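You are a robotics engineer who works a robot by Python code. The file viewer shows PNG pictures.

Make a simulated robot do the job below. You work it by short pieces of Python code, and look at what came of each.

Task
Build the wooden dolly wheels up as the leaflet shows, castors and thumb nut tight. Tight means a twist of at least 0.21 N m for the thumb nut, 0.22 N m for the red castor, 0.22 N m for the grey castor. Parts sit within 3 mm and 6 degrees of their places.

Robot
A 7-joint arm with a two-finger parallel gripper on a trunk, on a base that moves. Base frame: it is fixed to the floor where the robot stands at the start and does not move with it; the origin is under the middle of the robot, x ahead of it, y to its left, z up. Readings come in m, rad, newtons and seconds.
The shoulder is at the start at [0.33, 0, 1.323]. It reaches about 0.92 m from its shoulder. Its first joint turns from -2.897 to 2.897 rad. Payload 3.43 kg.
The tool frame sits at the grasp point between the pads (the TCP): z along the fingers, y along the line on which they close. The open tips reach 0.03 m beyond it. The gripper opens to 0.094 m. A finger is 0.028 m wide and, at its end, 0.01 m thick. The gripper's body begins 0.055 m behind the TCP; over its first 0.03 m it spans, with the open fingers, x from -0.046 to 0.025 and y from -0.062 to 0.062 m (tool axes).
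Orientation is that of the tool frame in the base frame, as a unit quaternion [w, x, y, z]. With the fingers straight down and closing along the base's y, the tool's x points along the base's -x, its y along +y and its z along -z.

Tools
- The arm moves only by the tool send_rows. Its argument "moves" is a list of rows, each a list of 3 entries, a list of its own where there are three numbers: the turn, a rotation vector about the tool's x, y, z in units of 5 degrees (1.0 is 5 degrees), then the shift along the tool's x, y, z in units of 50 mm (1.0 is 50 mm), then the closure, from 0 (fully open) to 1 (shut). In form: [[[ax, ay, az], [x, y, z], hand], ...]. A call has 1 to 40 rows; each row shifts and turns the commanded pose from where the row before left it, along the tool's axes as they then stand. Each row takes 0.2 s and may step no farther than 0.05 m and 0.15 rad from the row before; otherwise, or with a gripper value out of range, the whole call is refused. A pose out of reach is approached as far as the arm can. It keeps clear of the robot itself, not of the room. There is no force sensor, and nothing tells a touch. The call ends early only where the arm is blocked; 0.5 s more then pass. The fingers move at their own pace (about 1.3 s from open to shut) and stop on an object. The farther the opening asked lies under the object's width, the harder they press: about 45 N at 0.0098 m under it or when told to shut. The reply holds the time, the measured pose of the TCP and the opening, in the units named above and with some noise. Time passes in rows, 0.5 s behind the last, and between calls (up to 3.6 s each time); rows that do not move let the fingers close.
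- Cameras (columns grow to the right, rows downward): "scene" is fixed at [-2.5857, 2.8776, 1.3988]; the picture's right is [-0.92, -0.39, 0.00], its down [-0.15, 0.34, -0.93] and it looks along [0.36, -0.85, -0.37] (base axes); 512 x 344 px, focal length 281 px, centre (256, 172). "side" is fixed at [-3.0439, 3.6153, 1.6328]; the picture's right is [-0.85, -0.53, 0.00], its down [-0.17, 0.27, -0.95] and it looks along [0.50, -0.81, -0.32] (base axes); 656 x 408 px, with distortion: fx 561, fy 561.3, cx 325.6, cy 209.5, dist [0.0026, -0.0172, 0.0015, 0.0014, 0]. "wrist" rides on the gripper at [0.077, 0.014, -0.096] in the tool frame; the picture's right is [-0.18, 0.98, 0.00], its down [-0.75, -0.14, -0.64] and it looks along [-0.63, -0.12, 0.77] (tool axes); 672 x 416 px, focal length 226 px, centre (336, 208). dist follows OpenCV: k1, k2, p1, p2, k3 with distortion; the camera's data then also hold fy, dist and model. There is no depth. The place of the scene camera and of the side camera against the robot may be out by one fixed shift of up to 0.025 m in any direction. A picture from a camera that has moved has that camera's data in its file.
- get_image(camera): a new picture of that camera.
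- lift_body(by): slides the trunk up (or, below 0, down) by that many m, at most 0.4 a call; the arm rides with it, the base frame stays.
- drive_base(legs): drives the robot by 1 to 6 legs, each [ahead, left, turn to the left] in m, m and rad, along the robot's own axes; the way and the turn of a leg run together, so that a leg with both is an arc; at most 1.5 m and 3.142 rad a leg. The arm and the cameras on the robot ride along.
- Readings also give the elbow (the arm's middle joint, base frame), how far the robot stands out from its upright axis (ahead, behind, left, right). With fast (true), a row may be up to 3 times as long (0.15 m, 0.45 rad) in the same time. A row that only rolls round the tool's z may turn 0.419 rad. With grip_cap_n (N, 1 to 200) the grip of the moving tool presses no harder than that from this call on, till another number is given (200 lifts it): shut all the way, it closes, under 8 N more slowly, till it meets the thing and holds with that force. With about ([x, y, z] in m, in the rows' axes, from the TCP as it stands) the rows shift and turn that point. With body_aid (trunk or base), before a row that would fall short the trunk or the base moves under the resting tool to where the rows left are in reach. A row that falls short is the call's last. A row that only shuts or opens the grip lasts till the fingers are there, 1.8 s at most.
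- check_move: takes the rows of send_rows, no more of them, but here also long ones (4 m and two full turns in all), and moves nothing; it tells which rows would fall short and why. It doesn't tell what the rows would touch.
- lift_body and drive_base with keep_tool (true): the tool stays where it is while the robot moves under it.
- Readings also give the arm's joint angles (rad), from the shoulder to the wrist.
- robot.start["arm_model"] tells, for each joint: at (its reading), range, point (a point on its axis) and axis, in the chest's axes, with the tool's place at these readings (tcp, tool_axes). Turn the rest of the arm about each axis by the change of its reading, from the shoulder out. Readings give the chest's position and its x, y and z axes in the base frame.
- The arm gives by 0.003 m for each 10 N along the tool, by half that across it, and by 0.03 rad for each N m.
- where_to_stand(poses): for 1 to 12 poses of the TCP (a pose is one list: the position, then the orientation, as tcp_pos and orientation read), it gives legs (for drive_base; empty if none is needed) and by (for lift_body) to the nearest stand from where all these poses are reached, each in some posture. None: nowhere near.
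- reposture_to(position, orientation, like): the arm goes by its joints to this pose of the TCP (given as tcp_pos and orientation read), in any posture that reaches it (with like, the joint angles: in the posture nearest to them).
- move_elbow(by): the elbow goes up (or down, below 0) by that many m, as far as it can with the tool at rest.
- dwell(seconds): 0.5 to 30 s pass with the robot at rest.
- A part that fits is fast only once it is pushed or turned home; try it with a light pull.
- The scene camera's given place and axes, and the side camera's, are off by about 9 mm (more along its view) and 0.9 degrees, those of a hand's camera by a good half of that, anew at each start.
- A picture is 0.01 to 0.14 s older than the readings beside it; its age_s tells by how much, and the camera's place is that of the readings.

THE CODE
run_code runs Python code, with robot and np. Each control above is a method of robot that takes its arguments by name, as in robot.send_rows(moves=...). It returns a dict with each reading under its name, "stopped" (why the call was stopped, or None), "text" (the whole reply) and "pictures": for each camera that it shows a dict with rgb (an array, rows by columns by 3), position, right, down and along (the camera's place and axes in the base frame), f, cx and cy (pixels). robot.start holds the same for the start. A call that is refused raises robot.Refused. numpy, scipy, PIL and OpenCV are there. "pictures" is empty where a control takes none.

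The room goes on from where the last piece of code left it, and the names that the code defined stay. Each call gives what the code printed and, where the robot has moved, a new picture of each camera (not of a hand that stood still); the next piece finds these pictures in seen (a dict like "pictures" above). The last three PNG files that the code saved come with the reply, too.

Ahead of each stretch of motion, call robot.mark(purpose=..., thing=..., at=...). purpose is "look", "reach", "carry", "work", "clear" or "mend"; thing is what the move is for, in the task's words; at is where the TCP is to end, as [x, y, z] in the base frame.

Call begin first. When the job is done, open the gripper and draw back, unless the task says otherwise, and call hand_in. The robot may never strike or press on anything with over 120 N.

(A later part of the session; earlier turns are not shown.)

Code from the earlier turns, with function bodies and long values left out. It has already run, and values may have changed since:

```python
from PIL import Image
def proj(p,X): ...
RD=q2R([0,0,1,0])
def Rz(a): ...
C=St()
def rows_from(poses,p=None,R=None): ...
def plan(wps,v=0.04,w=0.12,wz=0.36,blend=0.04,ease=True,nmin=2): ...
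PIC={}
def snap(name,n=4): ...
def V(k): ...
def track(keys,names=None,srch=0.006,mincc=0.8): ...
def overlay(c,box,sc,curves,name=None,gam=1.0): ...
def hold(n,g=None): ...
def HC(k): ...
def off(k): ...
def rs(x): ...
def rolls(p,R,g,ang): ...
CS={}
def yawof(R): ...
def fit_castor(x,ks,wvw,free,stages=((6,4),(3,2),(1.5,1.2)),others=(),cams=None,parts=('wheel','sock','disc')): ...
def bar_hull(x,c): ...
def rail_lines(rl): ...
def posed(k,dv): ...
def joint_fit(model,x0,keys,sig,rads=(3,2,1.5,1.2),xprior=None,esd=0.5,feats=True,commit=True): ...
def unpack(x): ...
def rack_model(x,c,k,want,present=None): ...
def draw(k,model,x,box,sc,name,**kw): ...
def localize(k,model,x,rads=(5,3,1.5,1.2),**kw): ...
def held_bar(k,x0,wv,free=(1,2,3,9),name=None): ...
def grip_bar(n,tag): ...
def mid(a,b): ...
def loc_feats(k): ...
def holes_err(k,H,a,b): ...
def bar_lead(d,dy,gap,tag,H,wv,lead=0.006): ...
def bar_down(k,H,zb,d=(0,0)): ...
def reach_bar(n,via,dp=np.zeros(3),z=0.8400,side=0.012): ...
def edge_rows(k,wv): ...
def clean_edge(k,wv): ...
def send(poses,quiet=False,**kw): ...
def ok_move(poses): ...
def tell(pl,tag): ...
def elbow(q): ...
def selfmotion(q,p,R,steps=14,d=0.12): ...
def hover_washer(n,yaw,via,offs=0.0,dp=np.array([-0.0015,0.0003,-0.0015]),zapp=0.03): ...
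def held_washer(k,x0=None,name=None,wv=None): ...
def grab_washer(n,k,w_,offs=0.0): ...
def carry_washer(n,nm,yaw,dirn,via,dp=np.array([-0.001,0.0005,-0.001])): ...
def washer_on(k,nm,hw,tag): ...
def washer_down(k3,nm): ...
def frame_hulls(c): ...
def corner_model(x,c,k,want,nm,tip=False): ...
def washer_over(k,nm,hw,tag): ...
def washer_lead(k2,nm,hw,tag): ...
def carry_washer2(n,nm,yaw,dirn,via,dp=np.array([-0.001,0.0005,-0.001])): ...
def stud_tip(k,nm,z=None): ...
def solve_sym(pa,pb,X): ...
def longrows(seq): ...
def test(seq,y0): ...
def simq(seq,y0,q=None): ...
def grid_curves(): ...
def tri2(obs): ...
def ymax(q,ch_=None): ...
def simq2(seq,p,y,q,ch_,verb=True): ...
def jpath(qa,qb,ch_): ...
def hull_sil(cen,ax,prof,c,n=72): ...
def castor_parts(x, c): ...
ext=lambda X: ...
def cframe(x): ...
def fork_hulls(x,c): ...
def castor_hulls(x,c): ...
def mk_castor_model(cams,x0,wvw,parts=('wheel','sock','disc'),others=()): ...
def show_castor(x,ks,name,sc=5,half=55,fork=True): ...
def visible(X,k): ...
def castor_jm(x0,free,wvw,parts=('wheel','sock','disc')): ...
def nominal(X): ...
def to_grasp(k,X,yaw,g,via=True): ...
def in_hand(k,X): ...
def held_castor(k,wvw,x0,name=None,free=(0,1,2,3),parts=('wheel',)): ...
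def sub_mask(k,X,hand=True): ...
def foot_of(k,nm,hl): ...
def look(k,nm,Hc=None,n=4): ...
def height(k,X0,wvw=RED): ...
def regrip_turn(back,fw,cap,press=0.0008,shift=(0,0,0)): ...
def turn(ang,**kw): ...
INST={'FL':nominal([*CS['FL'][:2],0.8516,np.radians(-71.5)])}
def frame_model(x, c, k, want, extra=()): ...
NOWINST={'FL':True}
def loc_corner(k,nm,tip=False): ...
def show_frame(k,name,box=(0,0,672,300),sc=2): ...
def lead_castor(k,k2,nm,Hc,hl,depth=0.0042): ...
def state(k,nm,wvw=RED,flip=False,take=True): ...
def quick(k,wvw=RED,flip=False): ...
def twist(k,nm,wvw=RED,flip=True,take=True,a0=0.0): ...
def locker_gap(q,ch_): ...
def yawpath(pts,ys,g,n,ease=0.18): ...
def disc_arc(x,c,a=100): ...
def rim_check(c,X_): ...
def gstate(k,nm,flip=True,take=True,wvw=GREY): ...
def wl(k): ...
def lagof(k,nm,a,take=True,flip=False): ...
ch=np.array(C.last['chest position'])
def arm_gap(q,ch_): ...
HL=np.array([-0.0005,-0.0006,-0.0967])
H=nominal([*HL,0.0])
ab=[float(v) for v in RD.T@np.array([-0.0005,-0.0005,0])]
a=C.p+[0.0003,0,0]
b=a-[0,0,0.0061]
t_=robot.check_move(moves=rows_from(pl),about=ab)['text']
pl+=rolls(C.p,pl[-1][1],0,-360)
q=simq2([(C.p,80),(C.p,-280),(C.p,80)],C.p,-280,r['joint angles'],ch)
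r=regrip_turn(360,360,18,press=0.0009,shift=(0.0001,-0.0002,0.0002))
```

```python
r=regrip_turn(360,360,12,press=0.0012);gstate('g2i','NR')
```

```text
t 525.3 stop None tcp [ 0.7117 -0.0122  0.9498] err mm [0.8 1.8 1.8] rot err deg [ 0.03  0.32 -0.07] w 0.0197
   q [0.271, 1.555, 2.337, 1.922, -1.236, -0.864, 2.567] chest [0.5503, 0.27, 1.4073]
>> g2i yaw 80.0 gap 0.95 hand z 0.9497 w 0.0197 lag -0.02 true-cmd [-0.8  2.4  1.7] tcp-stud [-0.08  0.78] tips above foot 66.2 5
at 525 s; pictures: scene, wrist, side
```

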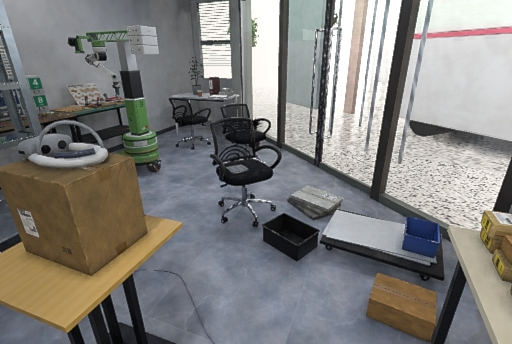

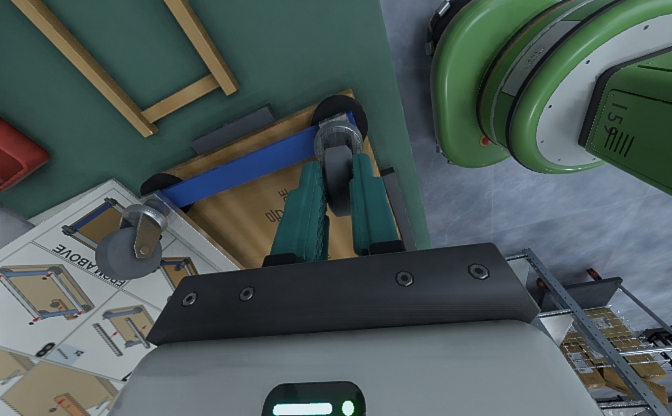

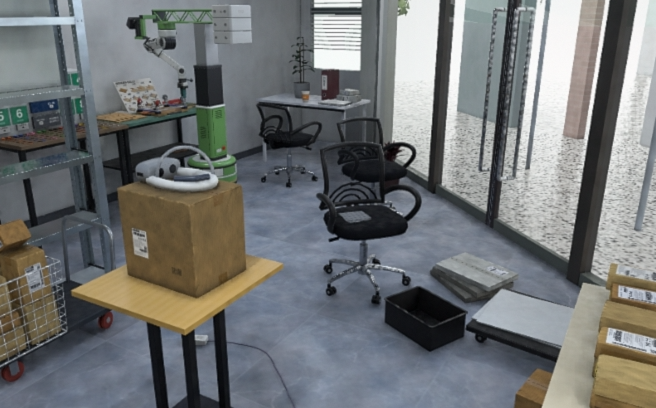

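```python
r=regrip_turn(360,270,10,press=0.001,shift=(0,-0.0003,-0.0004));gstate('g2j','NR')
```

```text
t 538.6 stop None tcp [ 0.7111 -0.0134  0.9483] err mm [0.2 0.9 1.7] rot err deg [ 0.25  0.21 -0.1 ] w 0.0197
   q [0.141, 1.414, 2.206, 1.918, -1.168, -1.049, 1.1] chest [0.55, 0.2698, 1.4085]
>> g2j yaw 170.0 gap 0.53 hand z 0.9486 w 0.0197 lag -0.20 true-cmd [-1.3  1.3  2. ] tcp-stud [-0.56 -0.65] tips above foot 65.4 5
at 539 s; pictures: scene, wrist, side
```

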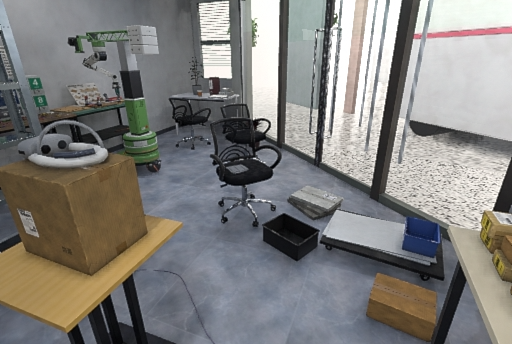

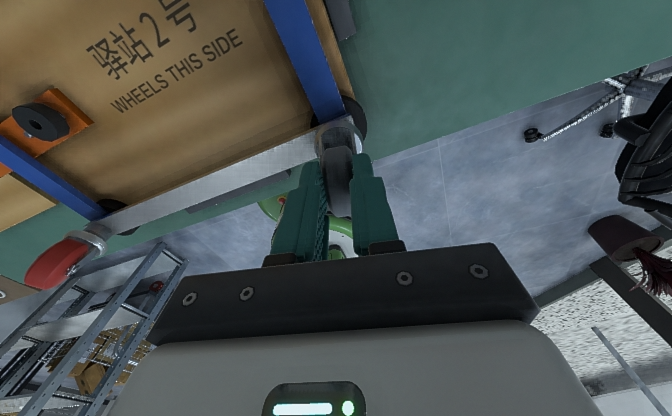

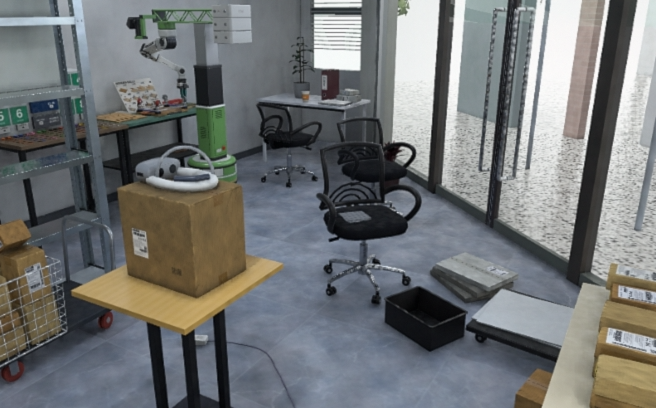

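```python
r=regrip_turn(180,122,10,press=0.0004,shift=(0.0003,0.0004,0.0));tot=1472
w=wl('g2k0');i=0
while w<0.0202 and i<4:
    i+=1;turn(20);tot+=20;w=wl('g2k%d'%i)
print('total',tot);kk='g2k%d'%i;Hh=lagof(kk,'NR',(w-0.0197)/0.00028,take=False);show_castor(Hh,[HC(kk)],'a.png',sc=7,half=60)
```

```text
t 549.5 stop None tcp [ 0.7109 -0.0115  0.9466] err mm [-0.3  2.4  0.4] rot err deg [-0.35  0.22  0.41] w 0.0207
   q [0.014, 1.258, 2.08, 1.934, -1.072, -1.234, 0.18] chest [0.5517, 0.2704, 1.4085]
>> g2k0 yaw -132.0 w 0.0207 lag 0.41 q7 0.18
total 1472
>> g2k0 cmd yaw -132.0 lag 0.43 (read 0.41) wheel in hand 5.5 wheel world 54.0 w 0.0207 true-cmd [-1.5  0.7  1.6]
at 550 s; pictures: scene, wrist, side, a.png
```

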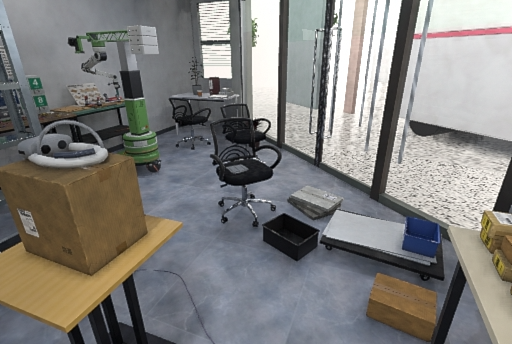

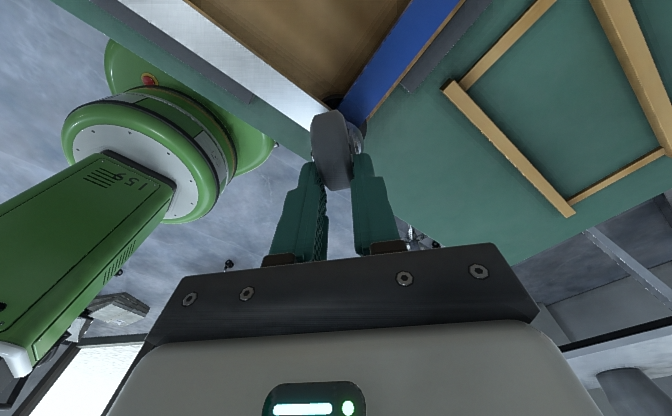

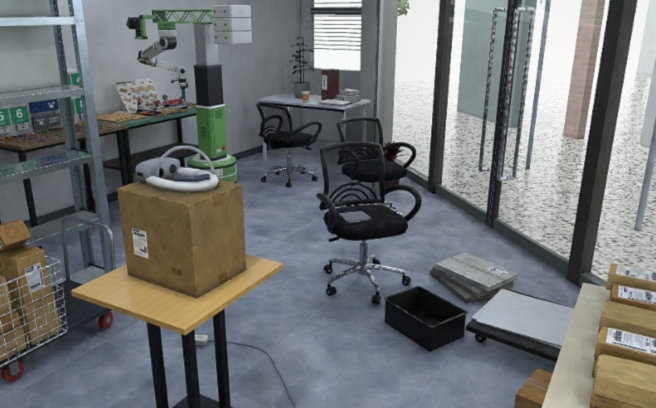

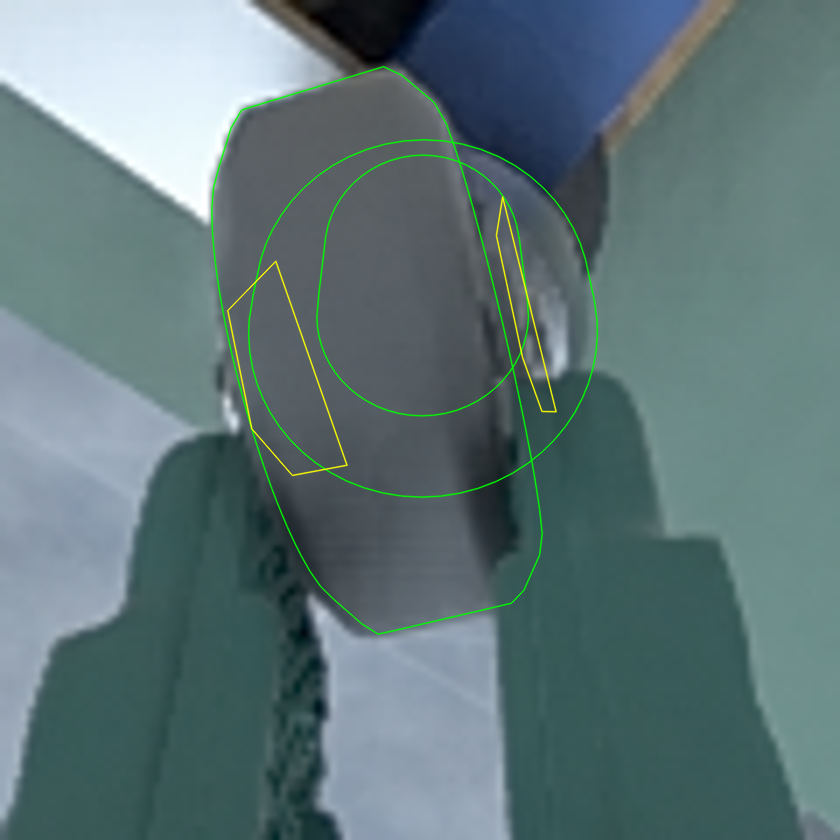

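```python
pl=[(C.p.copy(),Rz(-a)@C.R,1.0) for a in (2,9,15,19)];ok_move(pl)
send(pl,quiet=True,grip_cap_n=20)
w=wl('g2l0');Hh=lagof('g2l','NR',(w-0.0197)/0.00026);show_castor(Hh,[HC('g2l')],'a.png',sc=7,half=60)
```

```text
>> g2l0 yaw -151.0 w 0.0215 lag 0.91 q7 0.464
>> g2l cmd yaw -151.0 lag 0.97 (read 0.91) wheel in hand 7.6 wheel world 37.6 w 0.0215 true-cmd [-1.9  1.2  1.6]
at 551 s; pictures: scene, wrist, side, a.png
```

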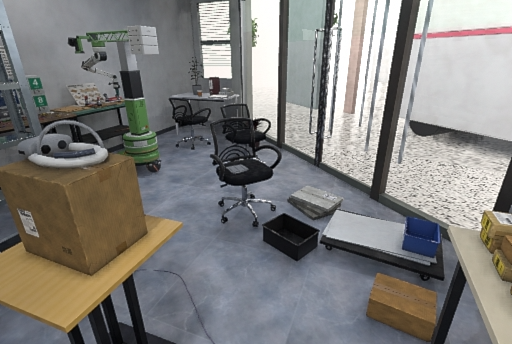

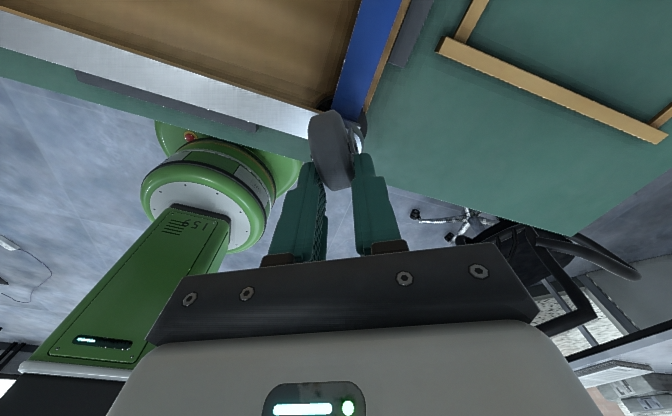

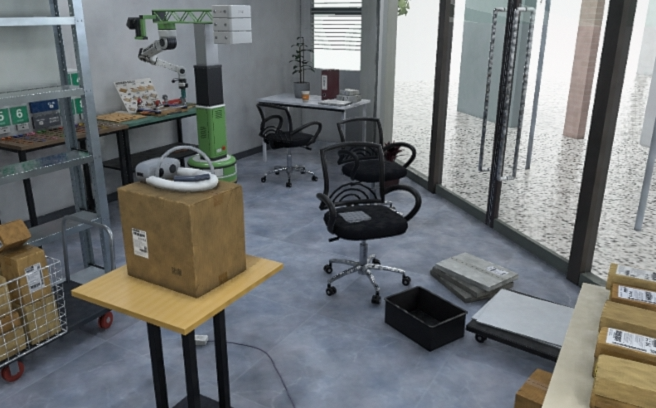

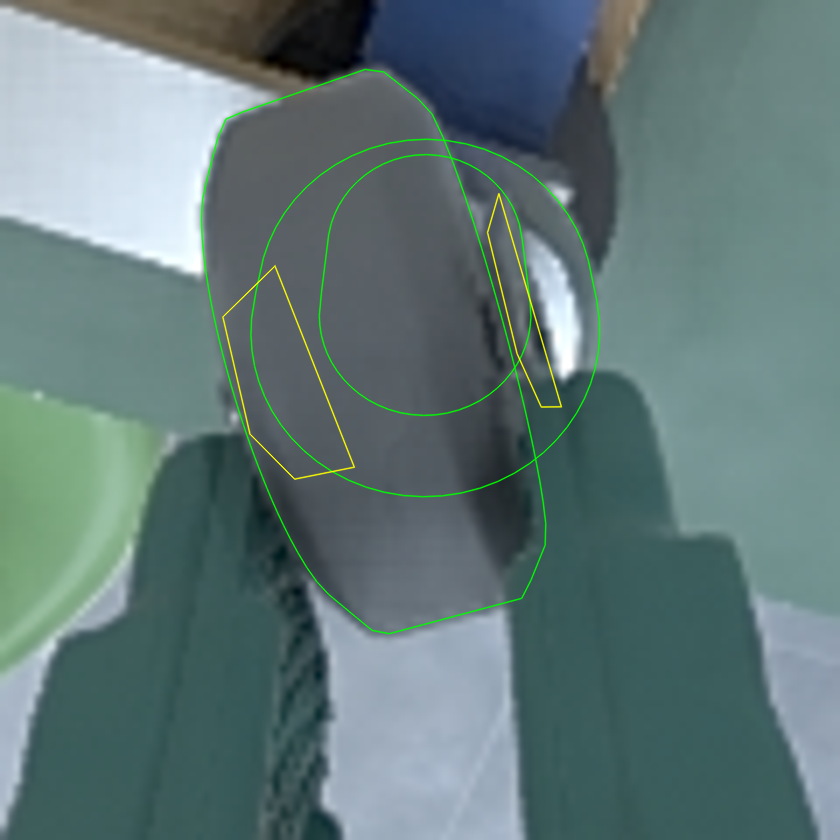

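```python
robot.mark(purpose='clear',thing='grey castor',at=list(C.p+[0,0,0.15]))
send(hold(1,0.0),quiet=True)
Hh=lagof('g2m','NR',7.6)
X=nominal([*CS['NR'][:2],0.8516,np.radians(37.6)]);X=fit_castor(X,['g2m'],None,[0,1,2,3],parts=('wheel',),stages=((3,2),(2,),(1.5,1.2)));print(np.round((X[:3]-[*CS['NR'][:2],0.8516])*1000,2),np.degrees(X[3]))
INST['NR']=X.copy();NOWINST['NR']=True
show_castor(X,['g2m'],'a.png',sc=7,half=65)
print(C.p,C.last['joint angles'],C.last['elbow'])
for k_ in ('n10','n11','n12','n120','n13'):
    p=PIC[k_];print(k_,round(yawof(p['cR'])),p['w'],np.round(np.degrees(off(k_)[1]),2))
Image.fromarray(np.hstack([overlay(HC(k_),(290,120,390,220),3,[],gam=0.6) for k_ in ('n11','n12','n120','n13')])).save('b.png')
```

```text
>> g2m cmd yaw -151.0 lag -0.07 (read -0.04) wheel in hand 7.8 wheel world 36.8 w 0.0937 true-cmd [-0.9  0.6  2.1]
  fit n 53 med res 0.101
[ 0.55 -0.08  0.24] 36.33981214270263
[ 0.7112 -0.0139  0.9462] [0.063, 1.323, 2.124, 1.93, -1.11, -1.169, 0.476] [0.9023, 0.215, 1.3004]
n10 -75 0.0297 [-0.16  0.02  0.01]
n11 135 0.0297 [-0.03  0.15 -0.03]
n12 -5 0.0296 [-0.27  0.06 -0.19]
n120 -115 0.0311 [-0.11  0.14  0.49]
n13 -129 0.0303 [-0.32  0.15  0.22]
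at 552 s; pictures: scene, wrist, side, a.png, b.png
```

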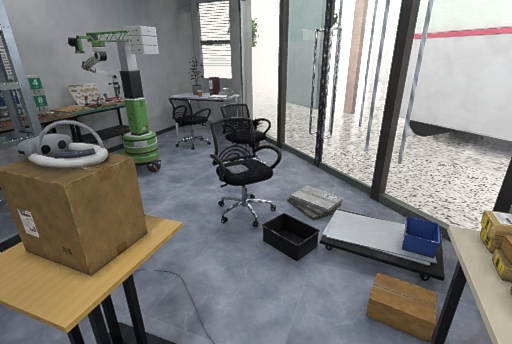

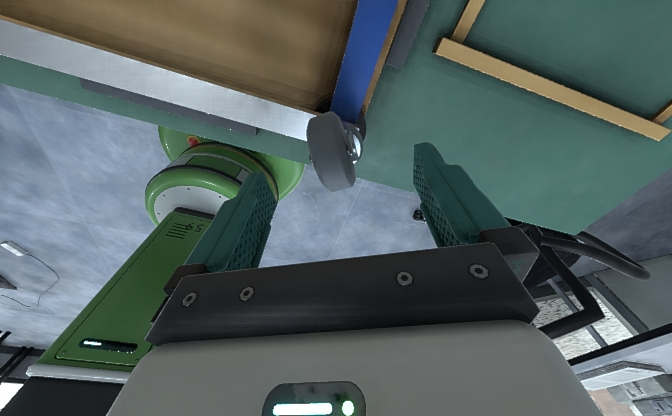

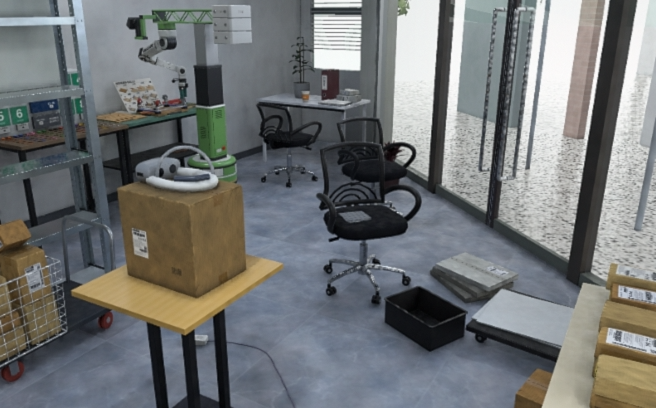

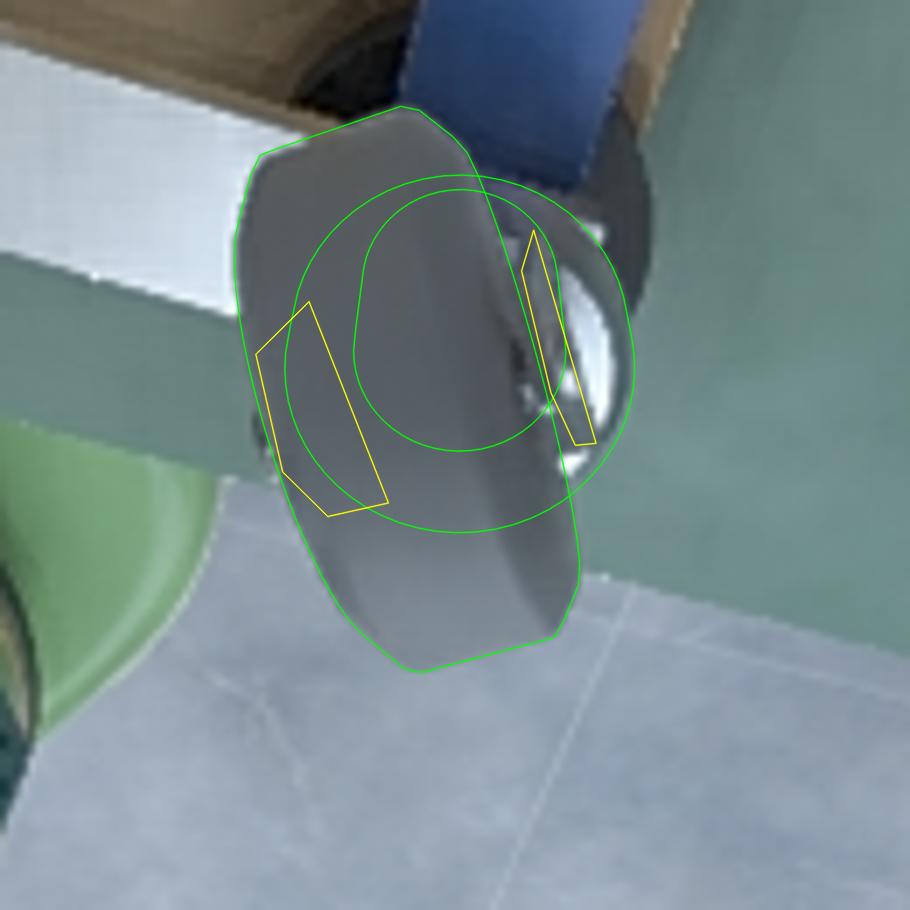

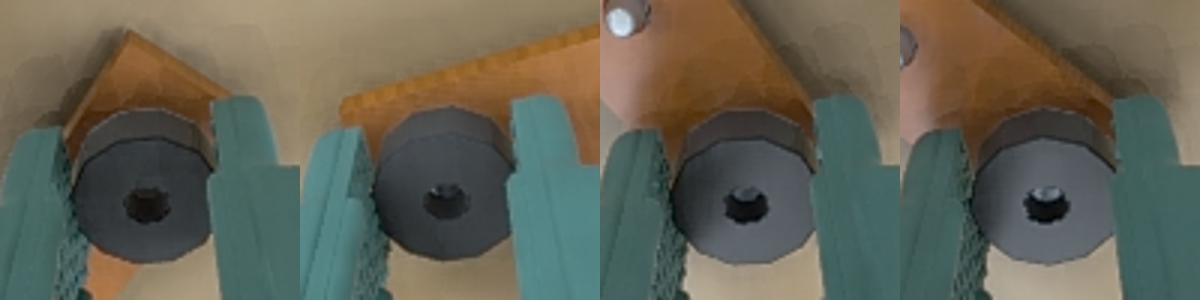

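```python
p0=C.p.copy();end=np.array([0.73,-0.10,1.09])
robot.mark(purpose='clear',thing='grey castor',at=list(end))
pl=plan([(p0+[0,0,0.04],C.R,0.0,0.03),(np.array([0.72,-0.055,1.05]),Rz(-200)@RD,0.0),(end,Rz(-255)@RD,0.0)],blend=0.02,v=0.04,w=0.145);print(len(pl));ok_move(pl)
r=send(pl);print(r['elbow'],r['grip_width'])
snap('fin',8);PIC['fin']['inst']=dict(NOWINST);track(['fin'],srch=0.005);loc_feats('fin')
c=V('fin');cv=[]
for n,X_ in INST.items():
    Xn=X_.copy();Xn[:3]=[*CS[n][:2],0.8516];P=castor_parts(Xn,c)['wheel'][0];cv.append((np.vstack([P,P[:1]]),(0,255,0)))
overlay(c,(100,20,500,300),3,cv,'a.png',gam=0.75);
```

```text
16
t 556.0 stop None tcp [ 0.73   -0.0986  1.0918] err mm [0.  1.4 1.8] rot err deg [ 0.    0.   -0.05] w 0.0937
   q [0.229, 1.658, 1.951, 1.866, -1.545, -1.183, 2.367] chest [0.5509, 0.2703, 1.4048]
[0.9043, 0.1519, 1.4234] 0.0937
{'fin': 36}
   fin feat 35 edges 0 dv [-0.9  -1.05 -0.31] [-0.05   0.093 -0.084] sd [0.29 0.27 0.24] [0.036 0.041 0.037]
at 556 s; pictures: scene, wrist, side, a.png
```

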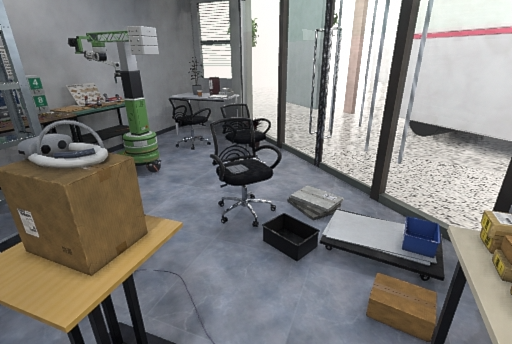

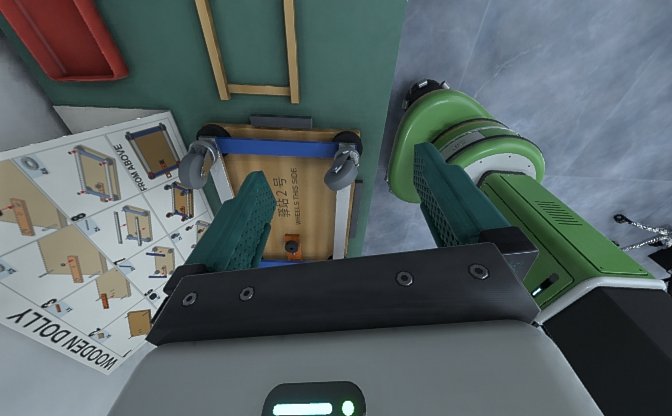

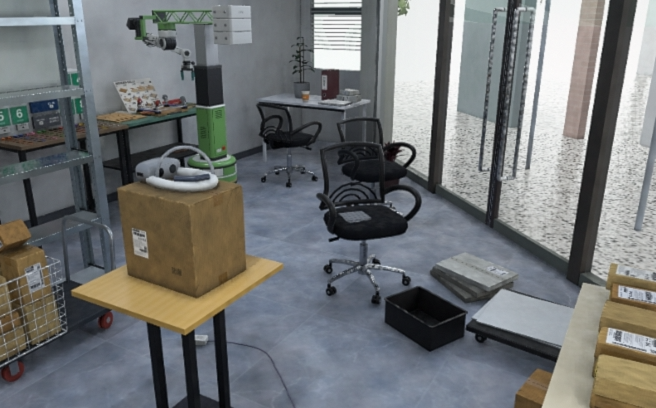

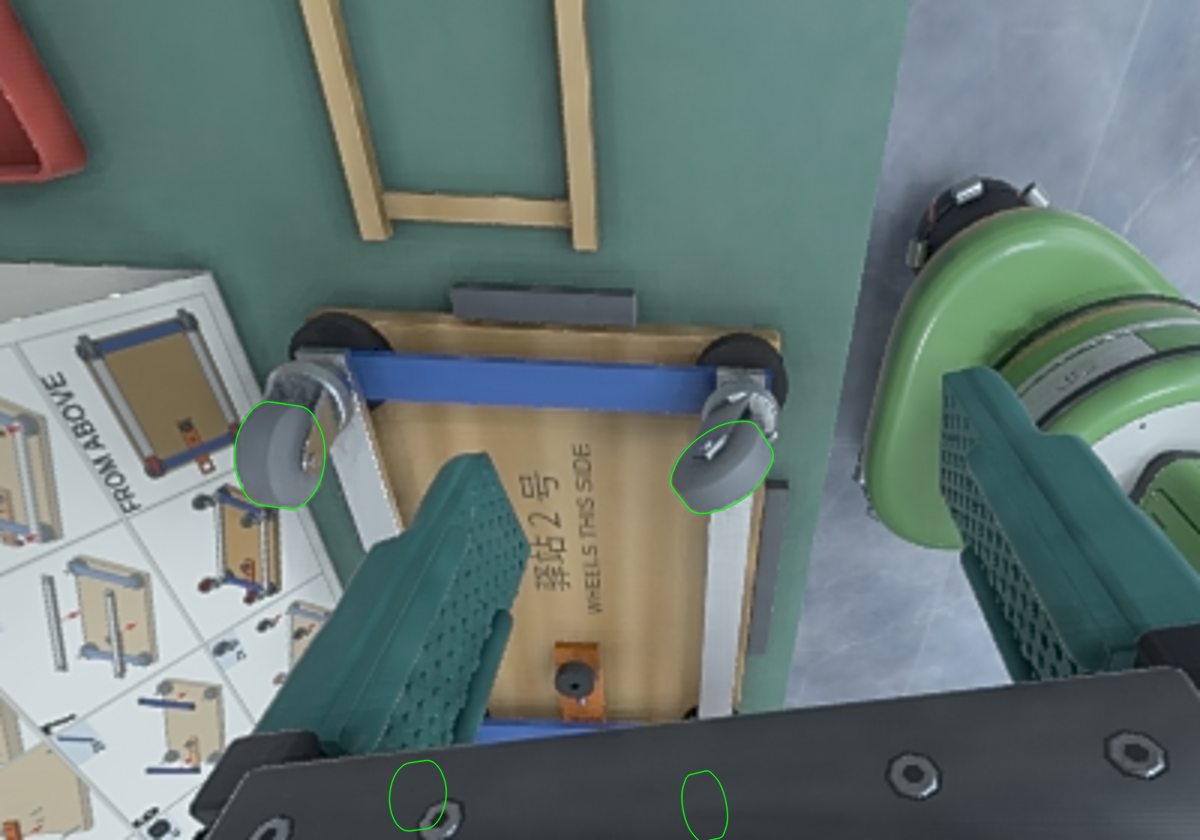

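```python
im=np.mean([np.asarray(robot.get_image(camera='side')['pictures']['side']['rgb'],float) for i in range(10)],0)
Image.fromarray(im[60:130,90:210].astype(np.uint8)).resize((1200,700),Image.BICUBIC).save('a.png')
ims=[]
for k_,n in (('g2j','NL'),('r1j','FL')):
    Xn=INST[n].copy();Xn[:3]=[*CS[n][:2],0.8516];c=V(k_);u=proj(c,Xn[:3]+[0,0,0.03]).astype(int);P=castor_parts(Xn,c)['wheel'][0]
    ims.append(overlay(c,(u[0]-75,u[1]-75,u[0]+75,u[1]+75),4,[(np.vstack([P,P[:1]]),(0,255,0))],gam=0.7))
Image.fromarray(np.hstack(ims)).save('b.png')
```

```text
at 556 s; pictures: a.png, b.png
```

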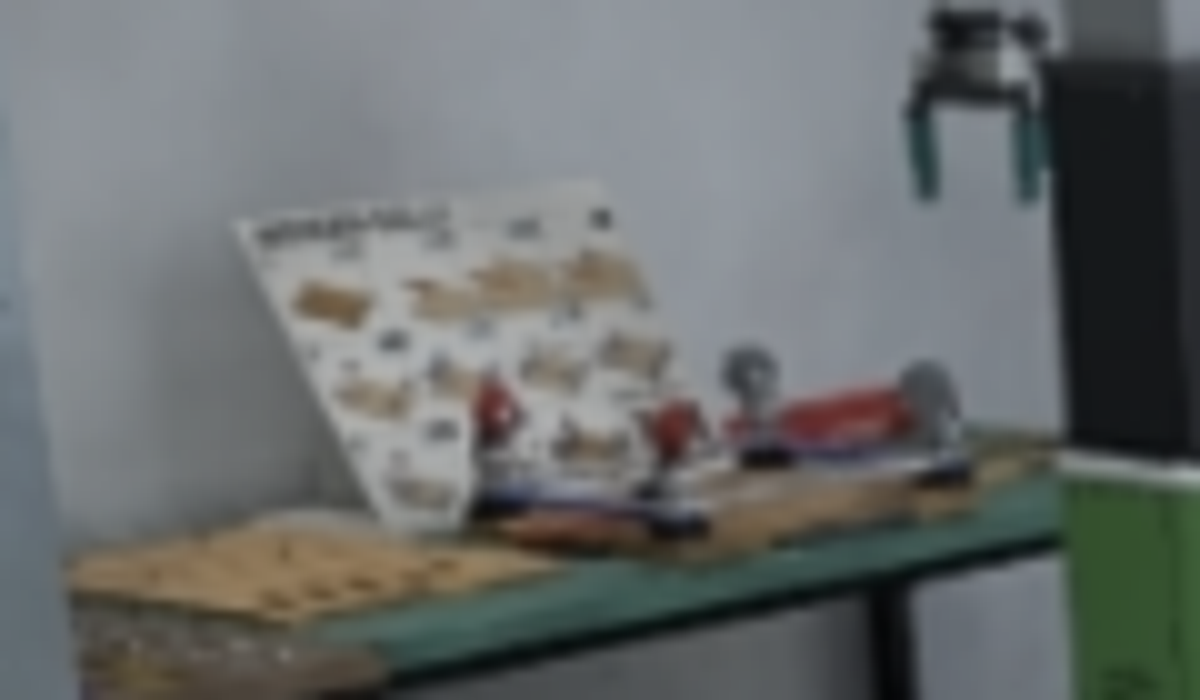

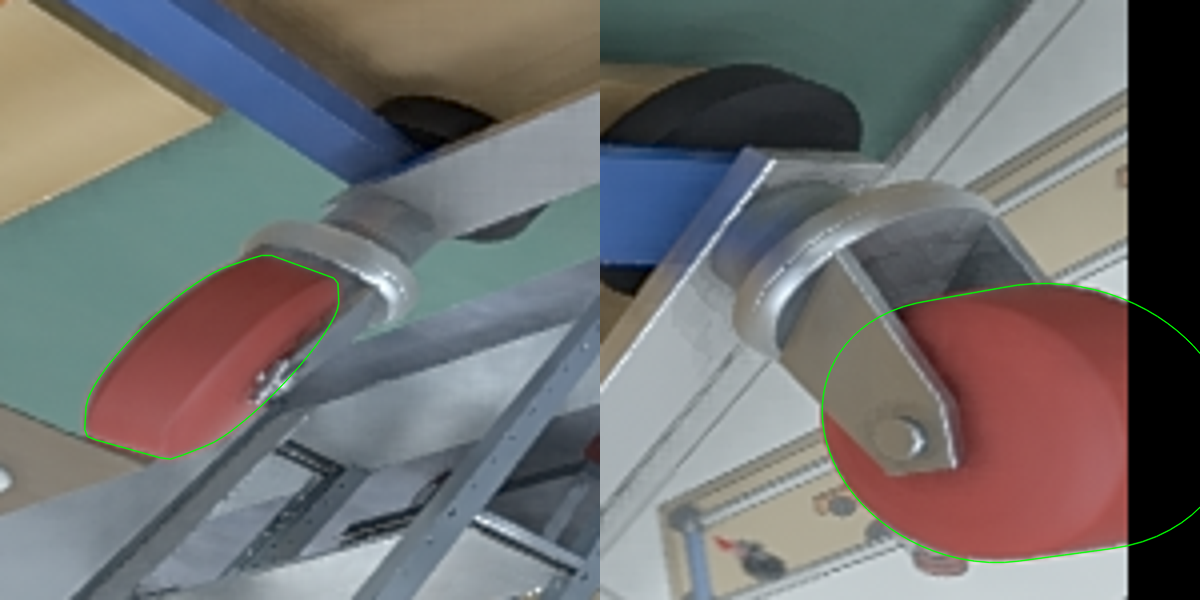

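Request:
hand_in()

```text
Handed in.
```

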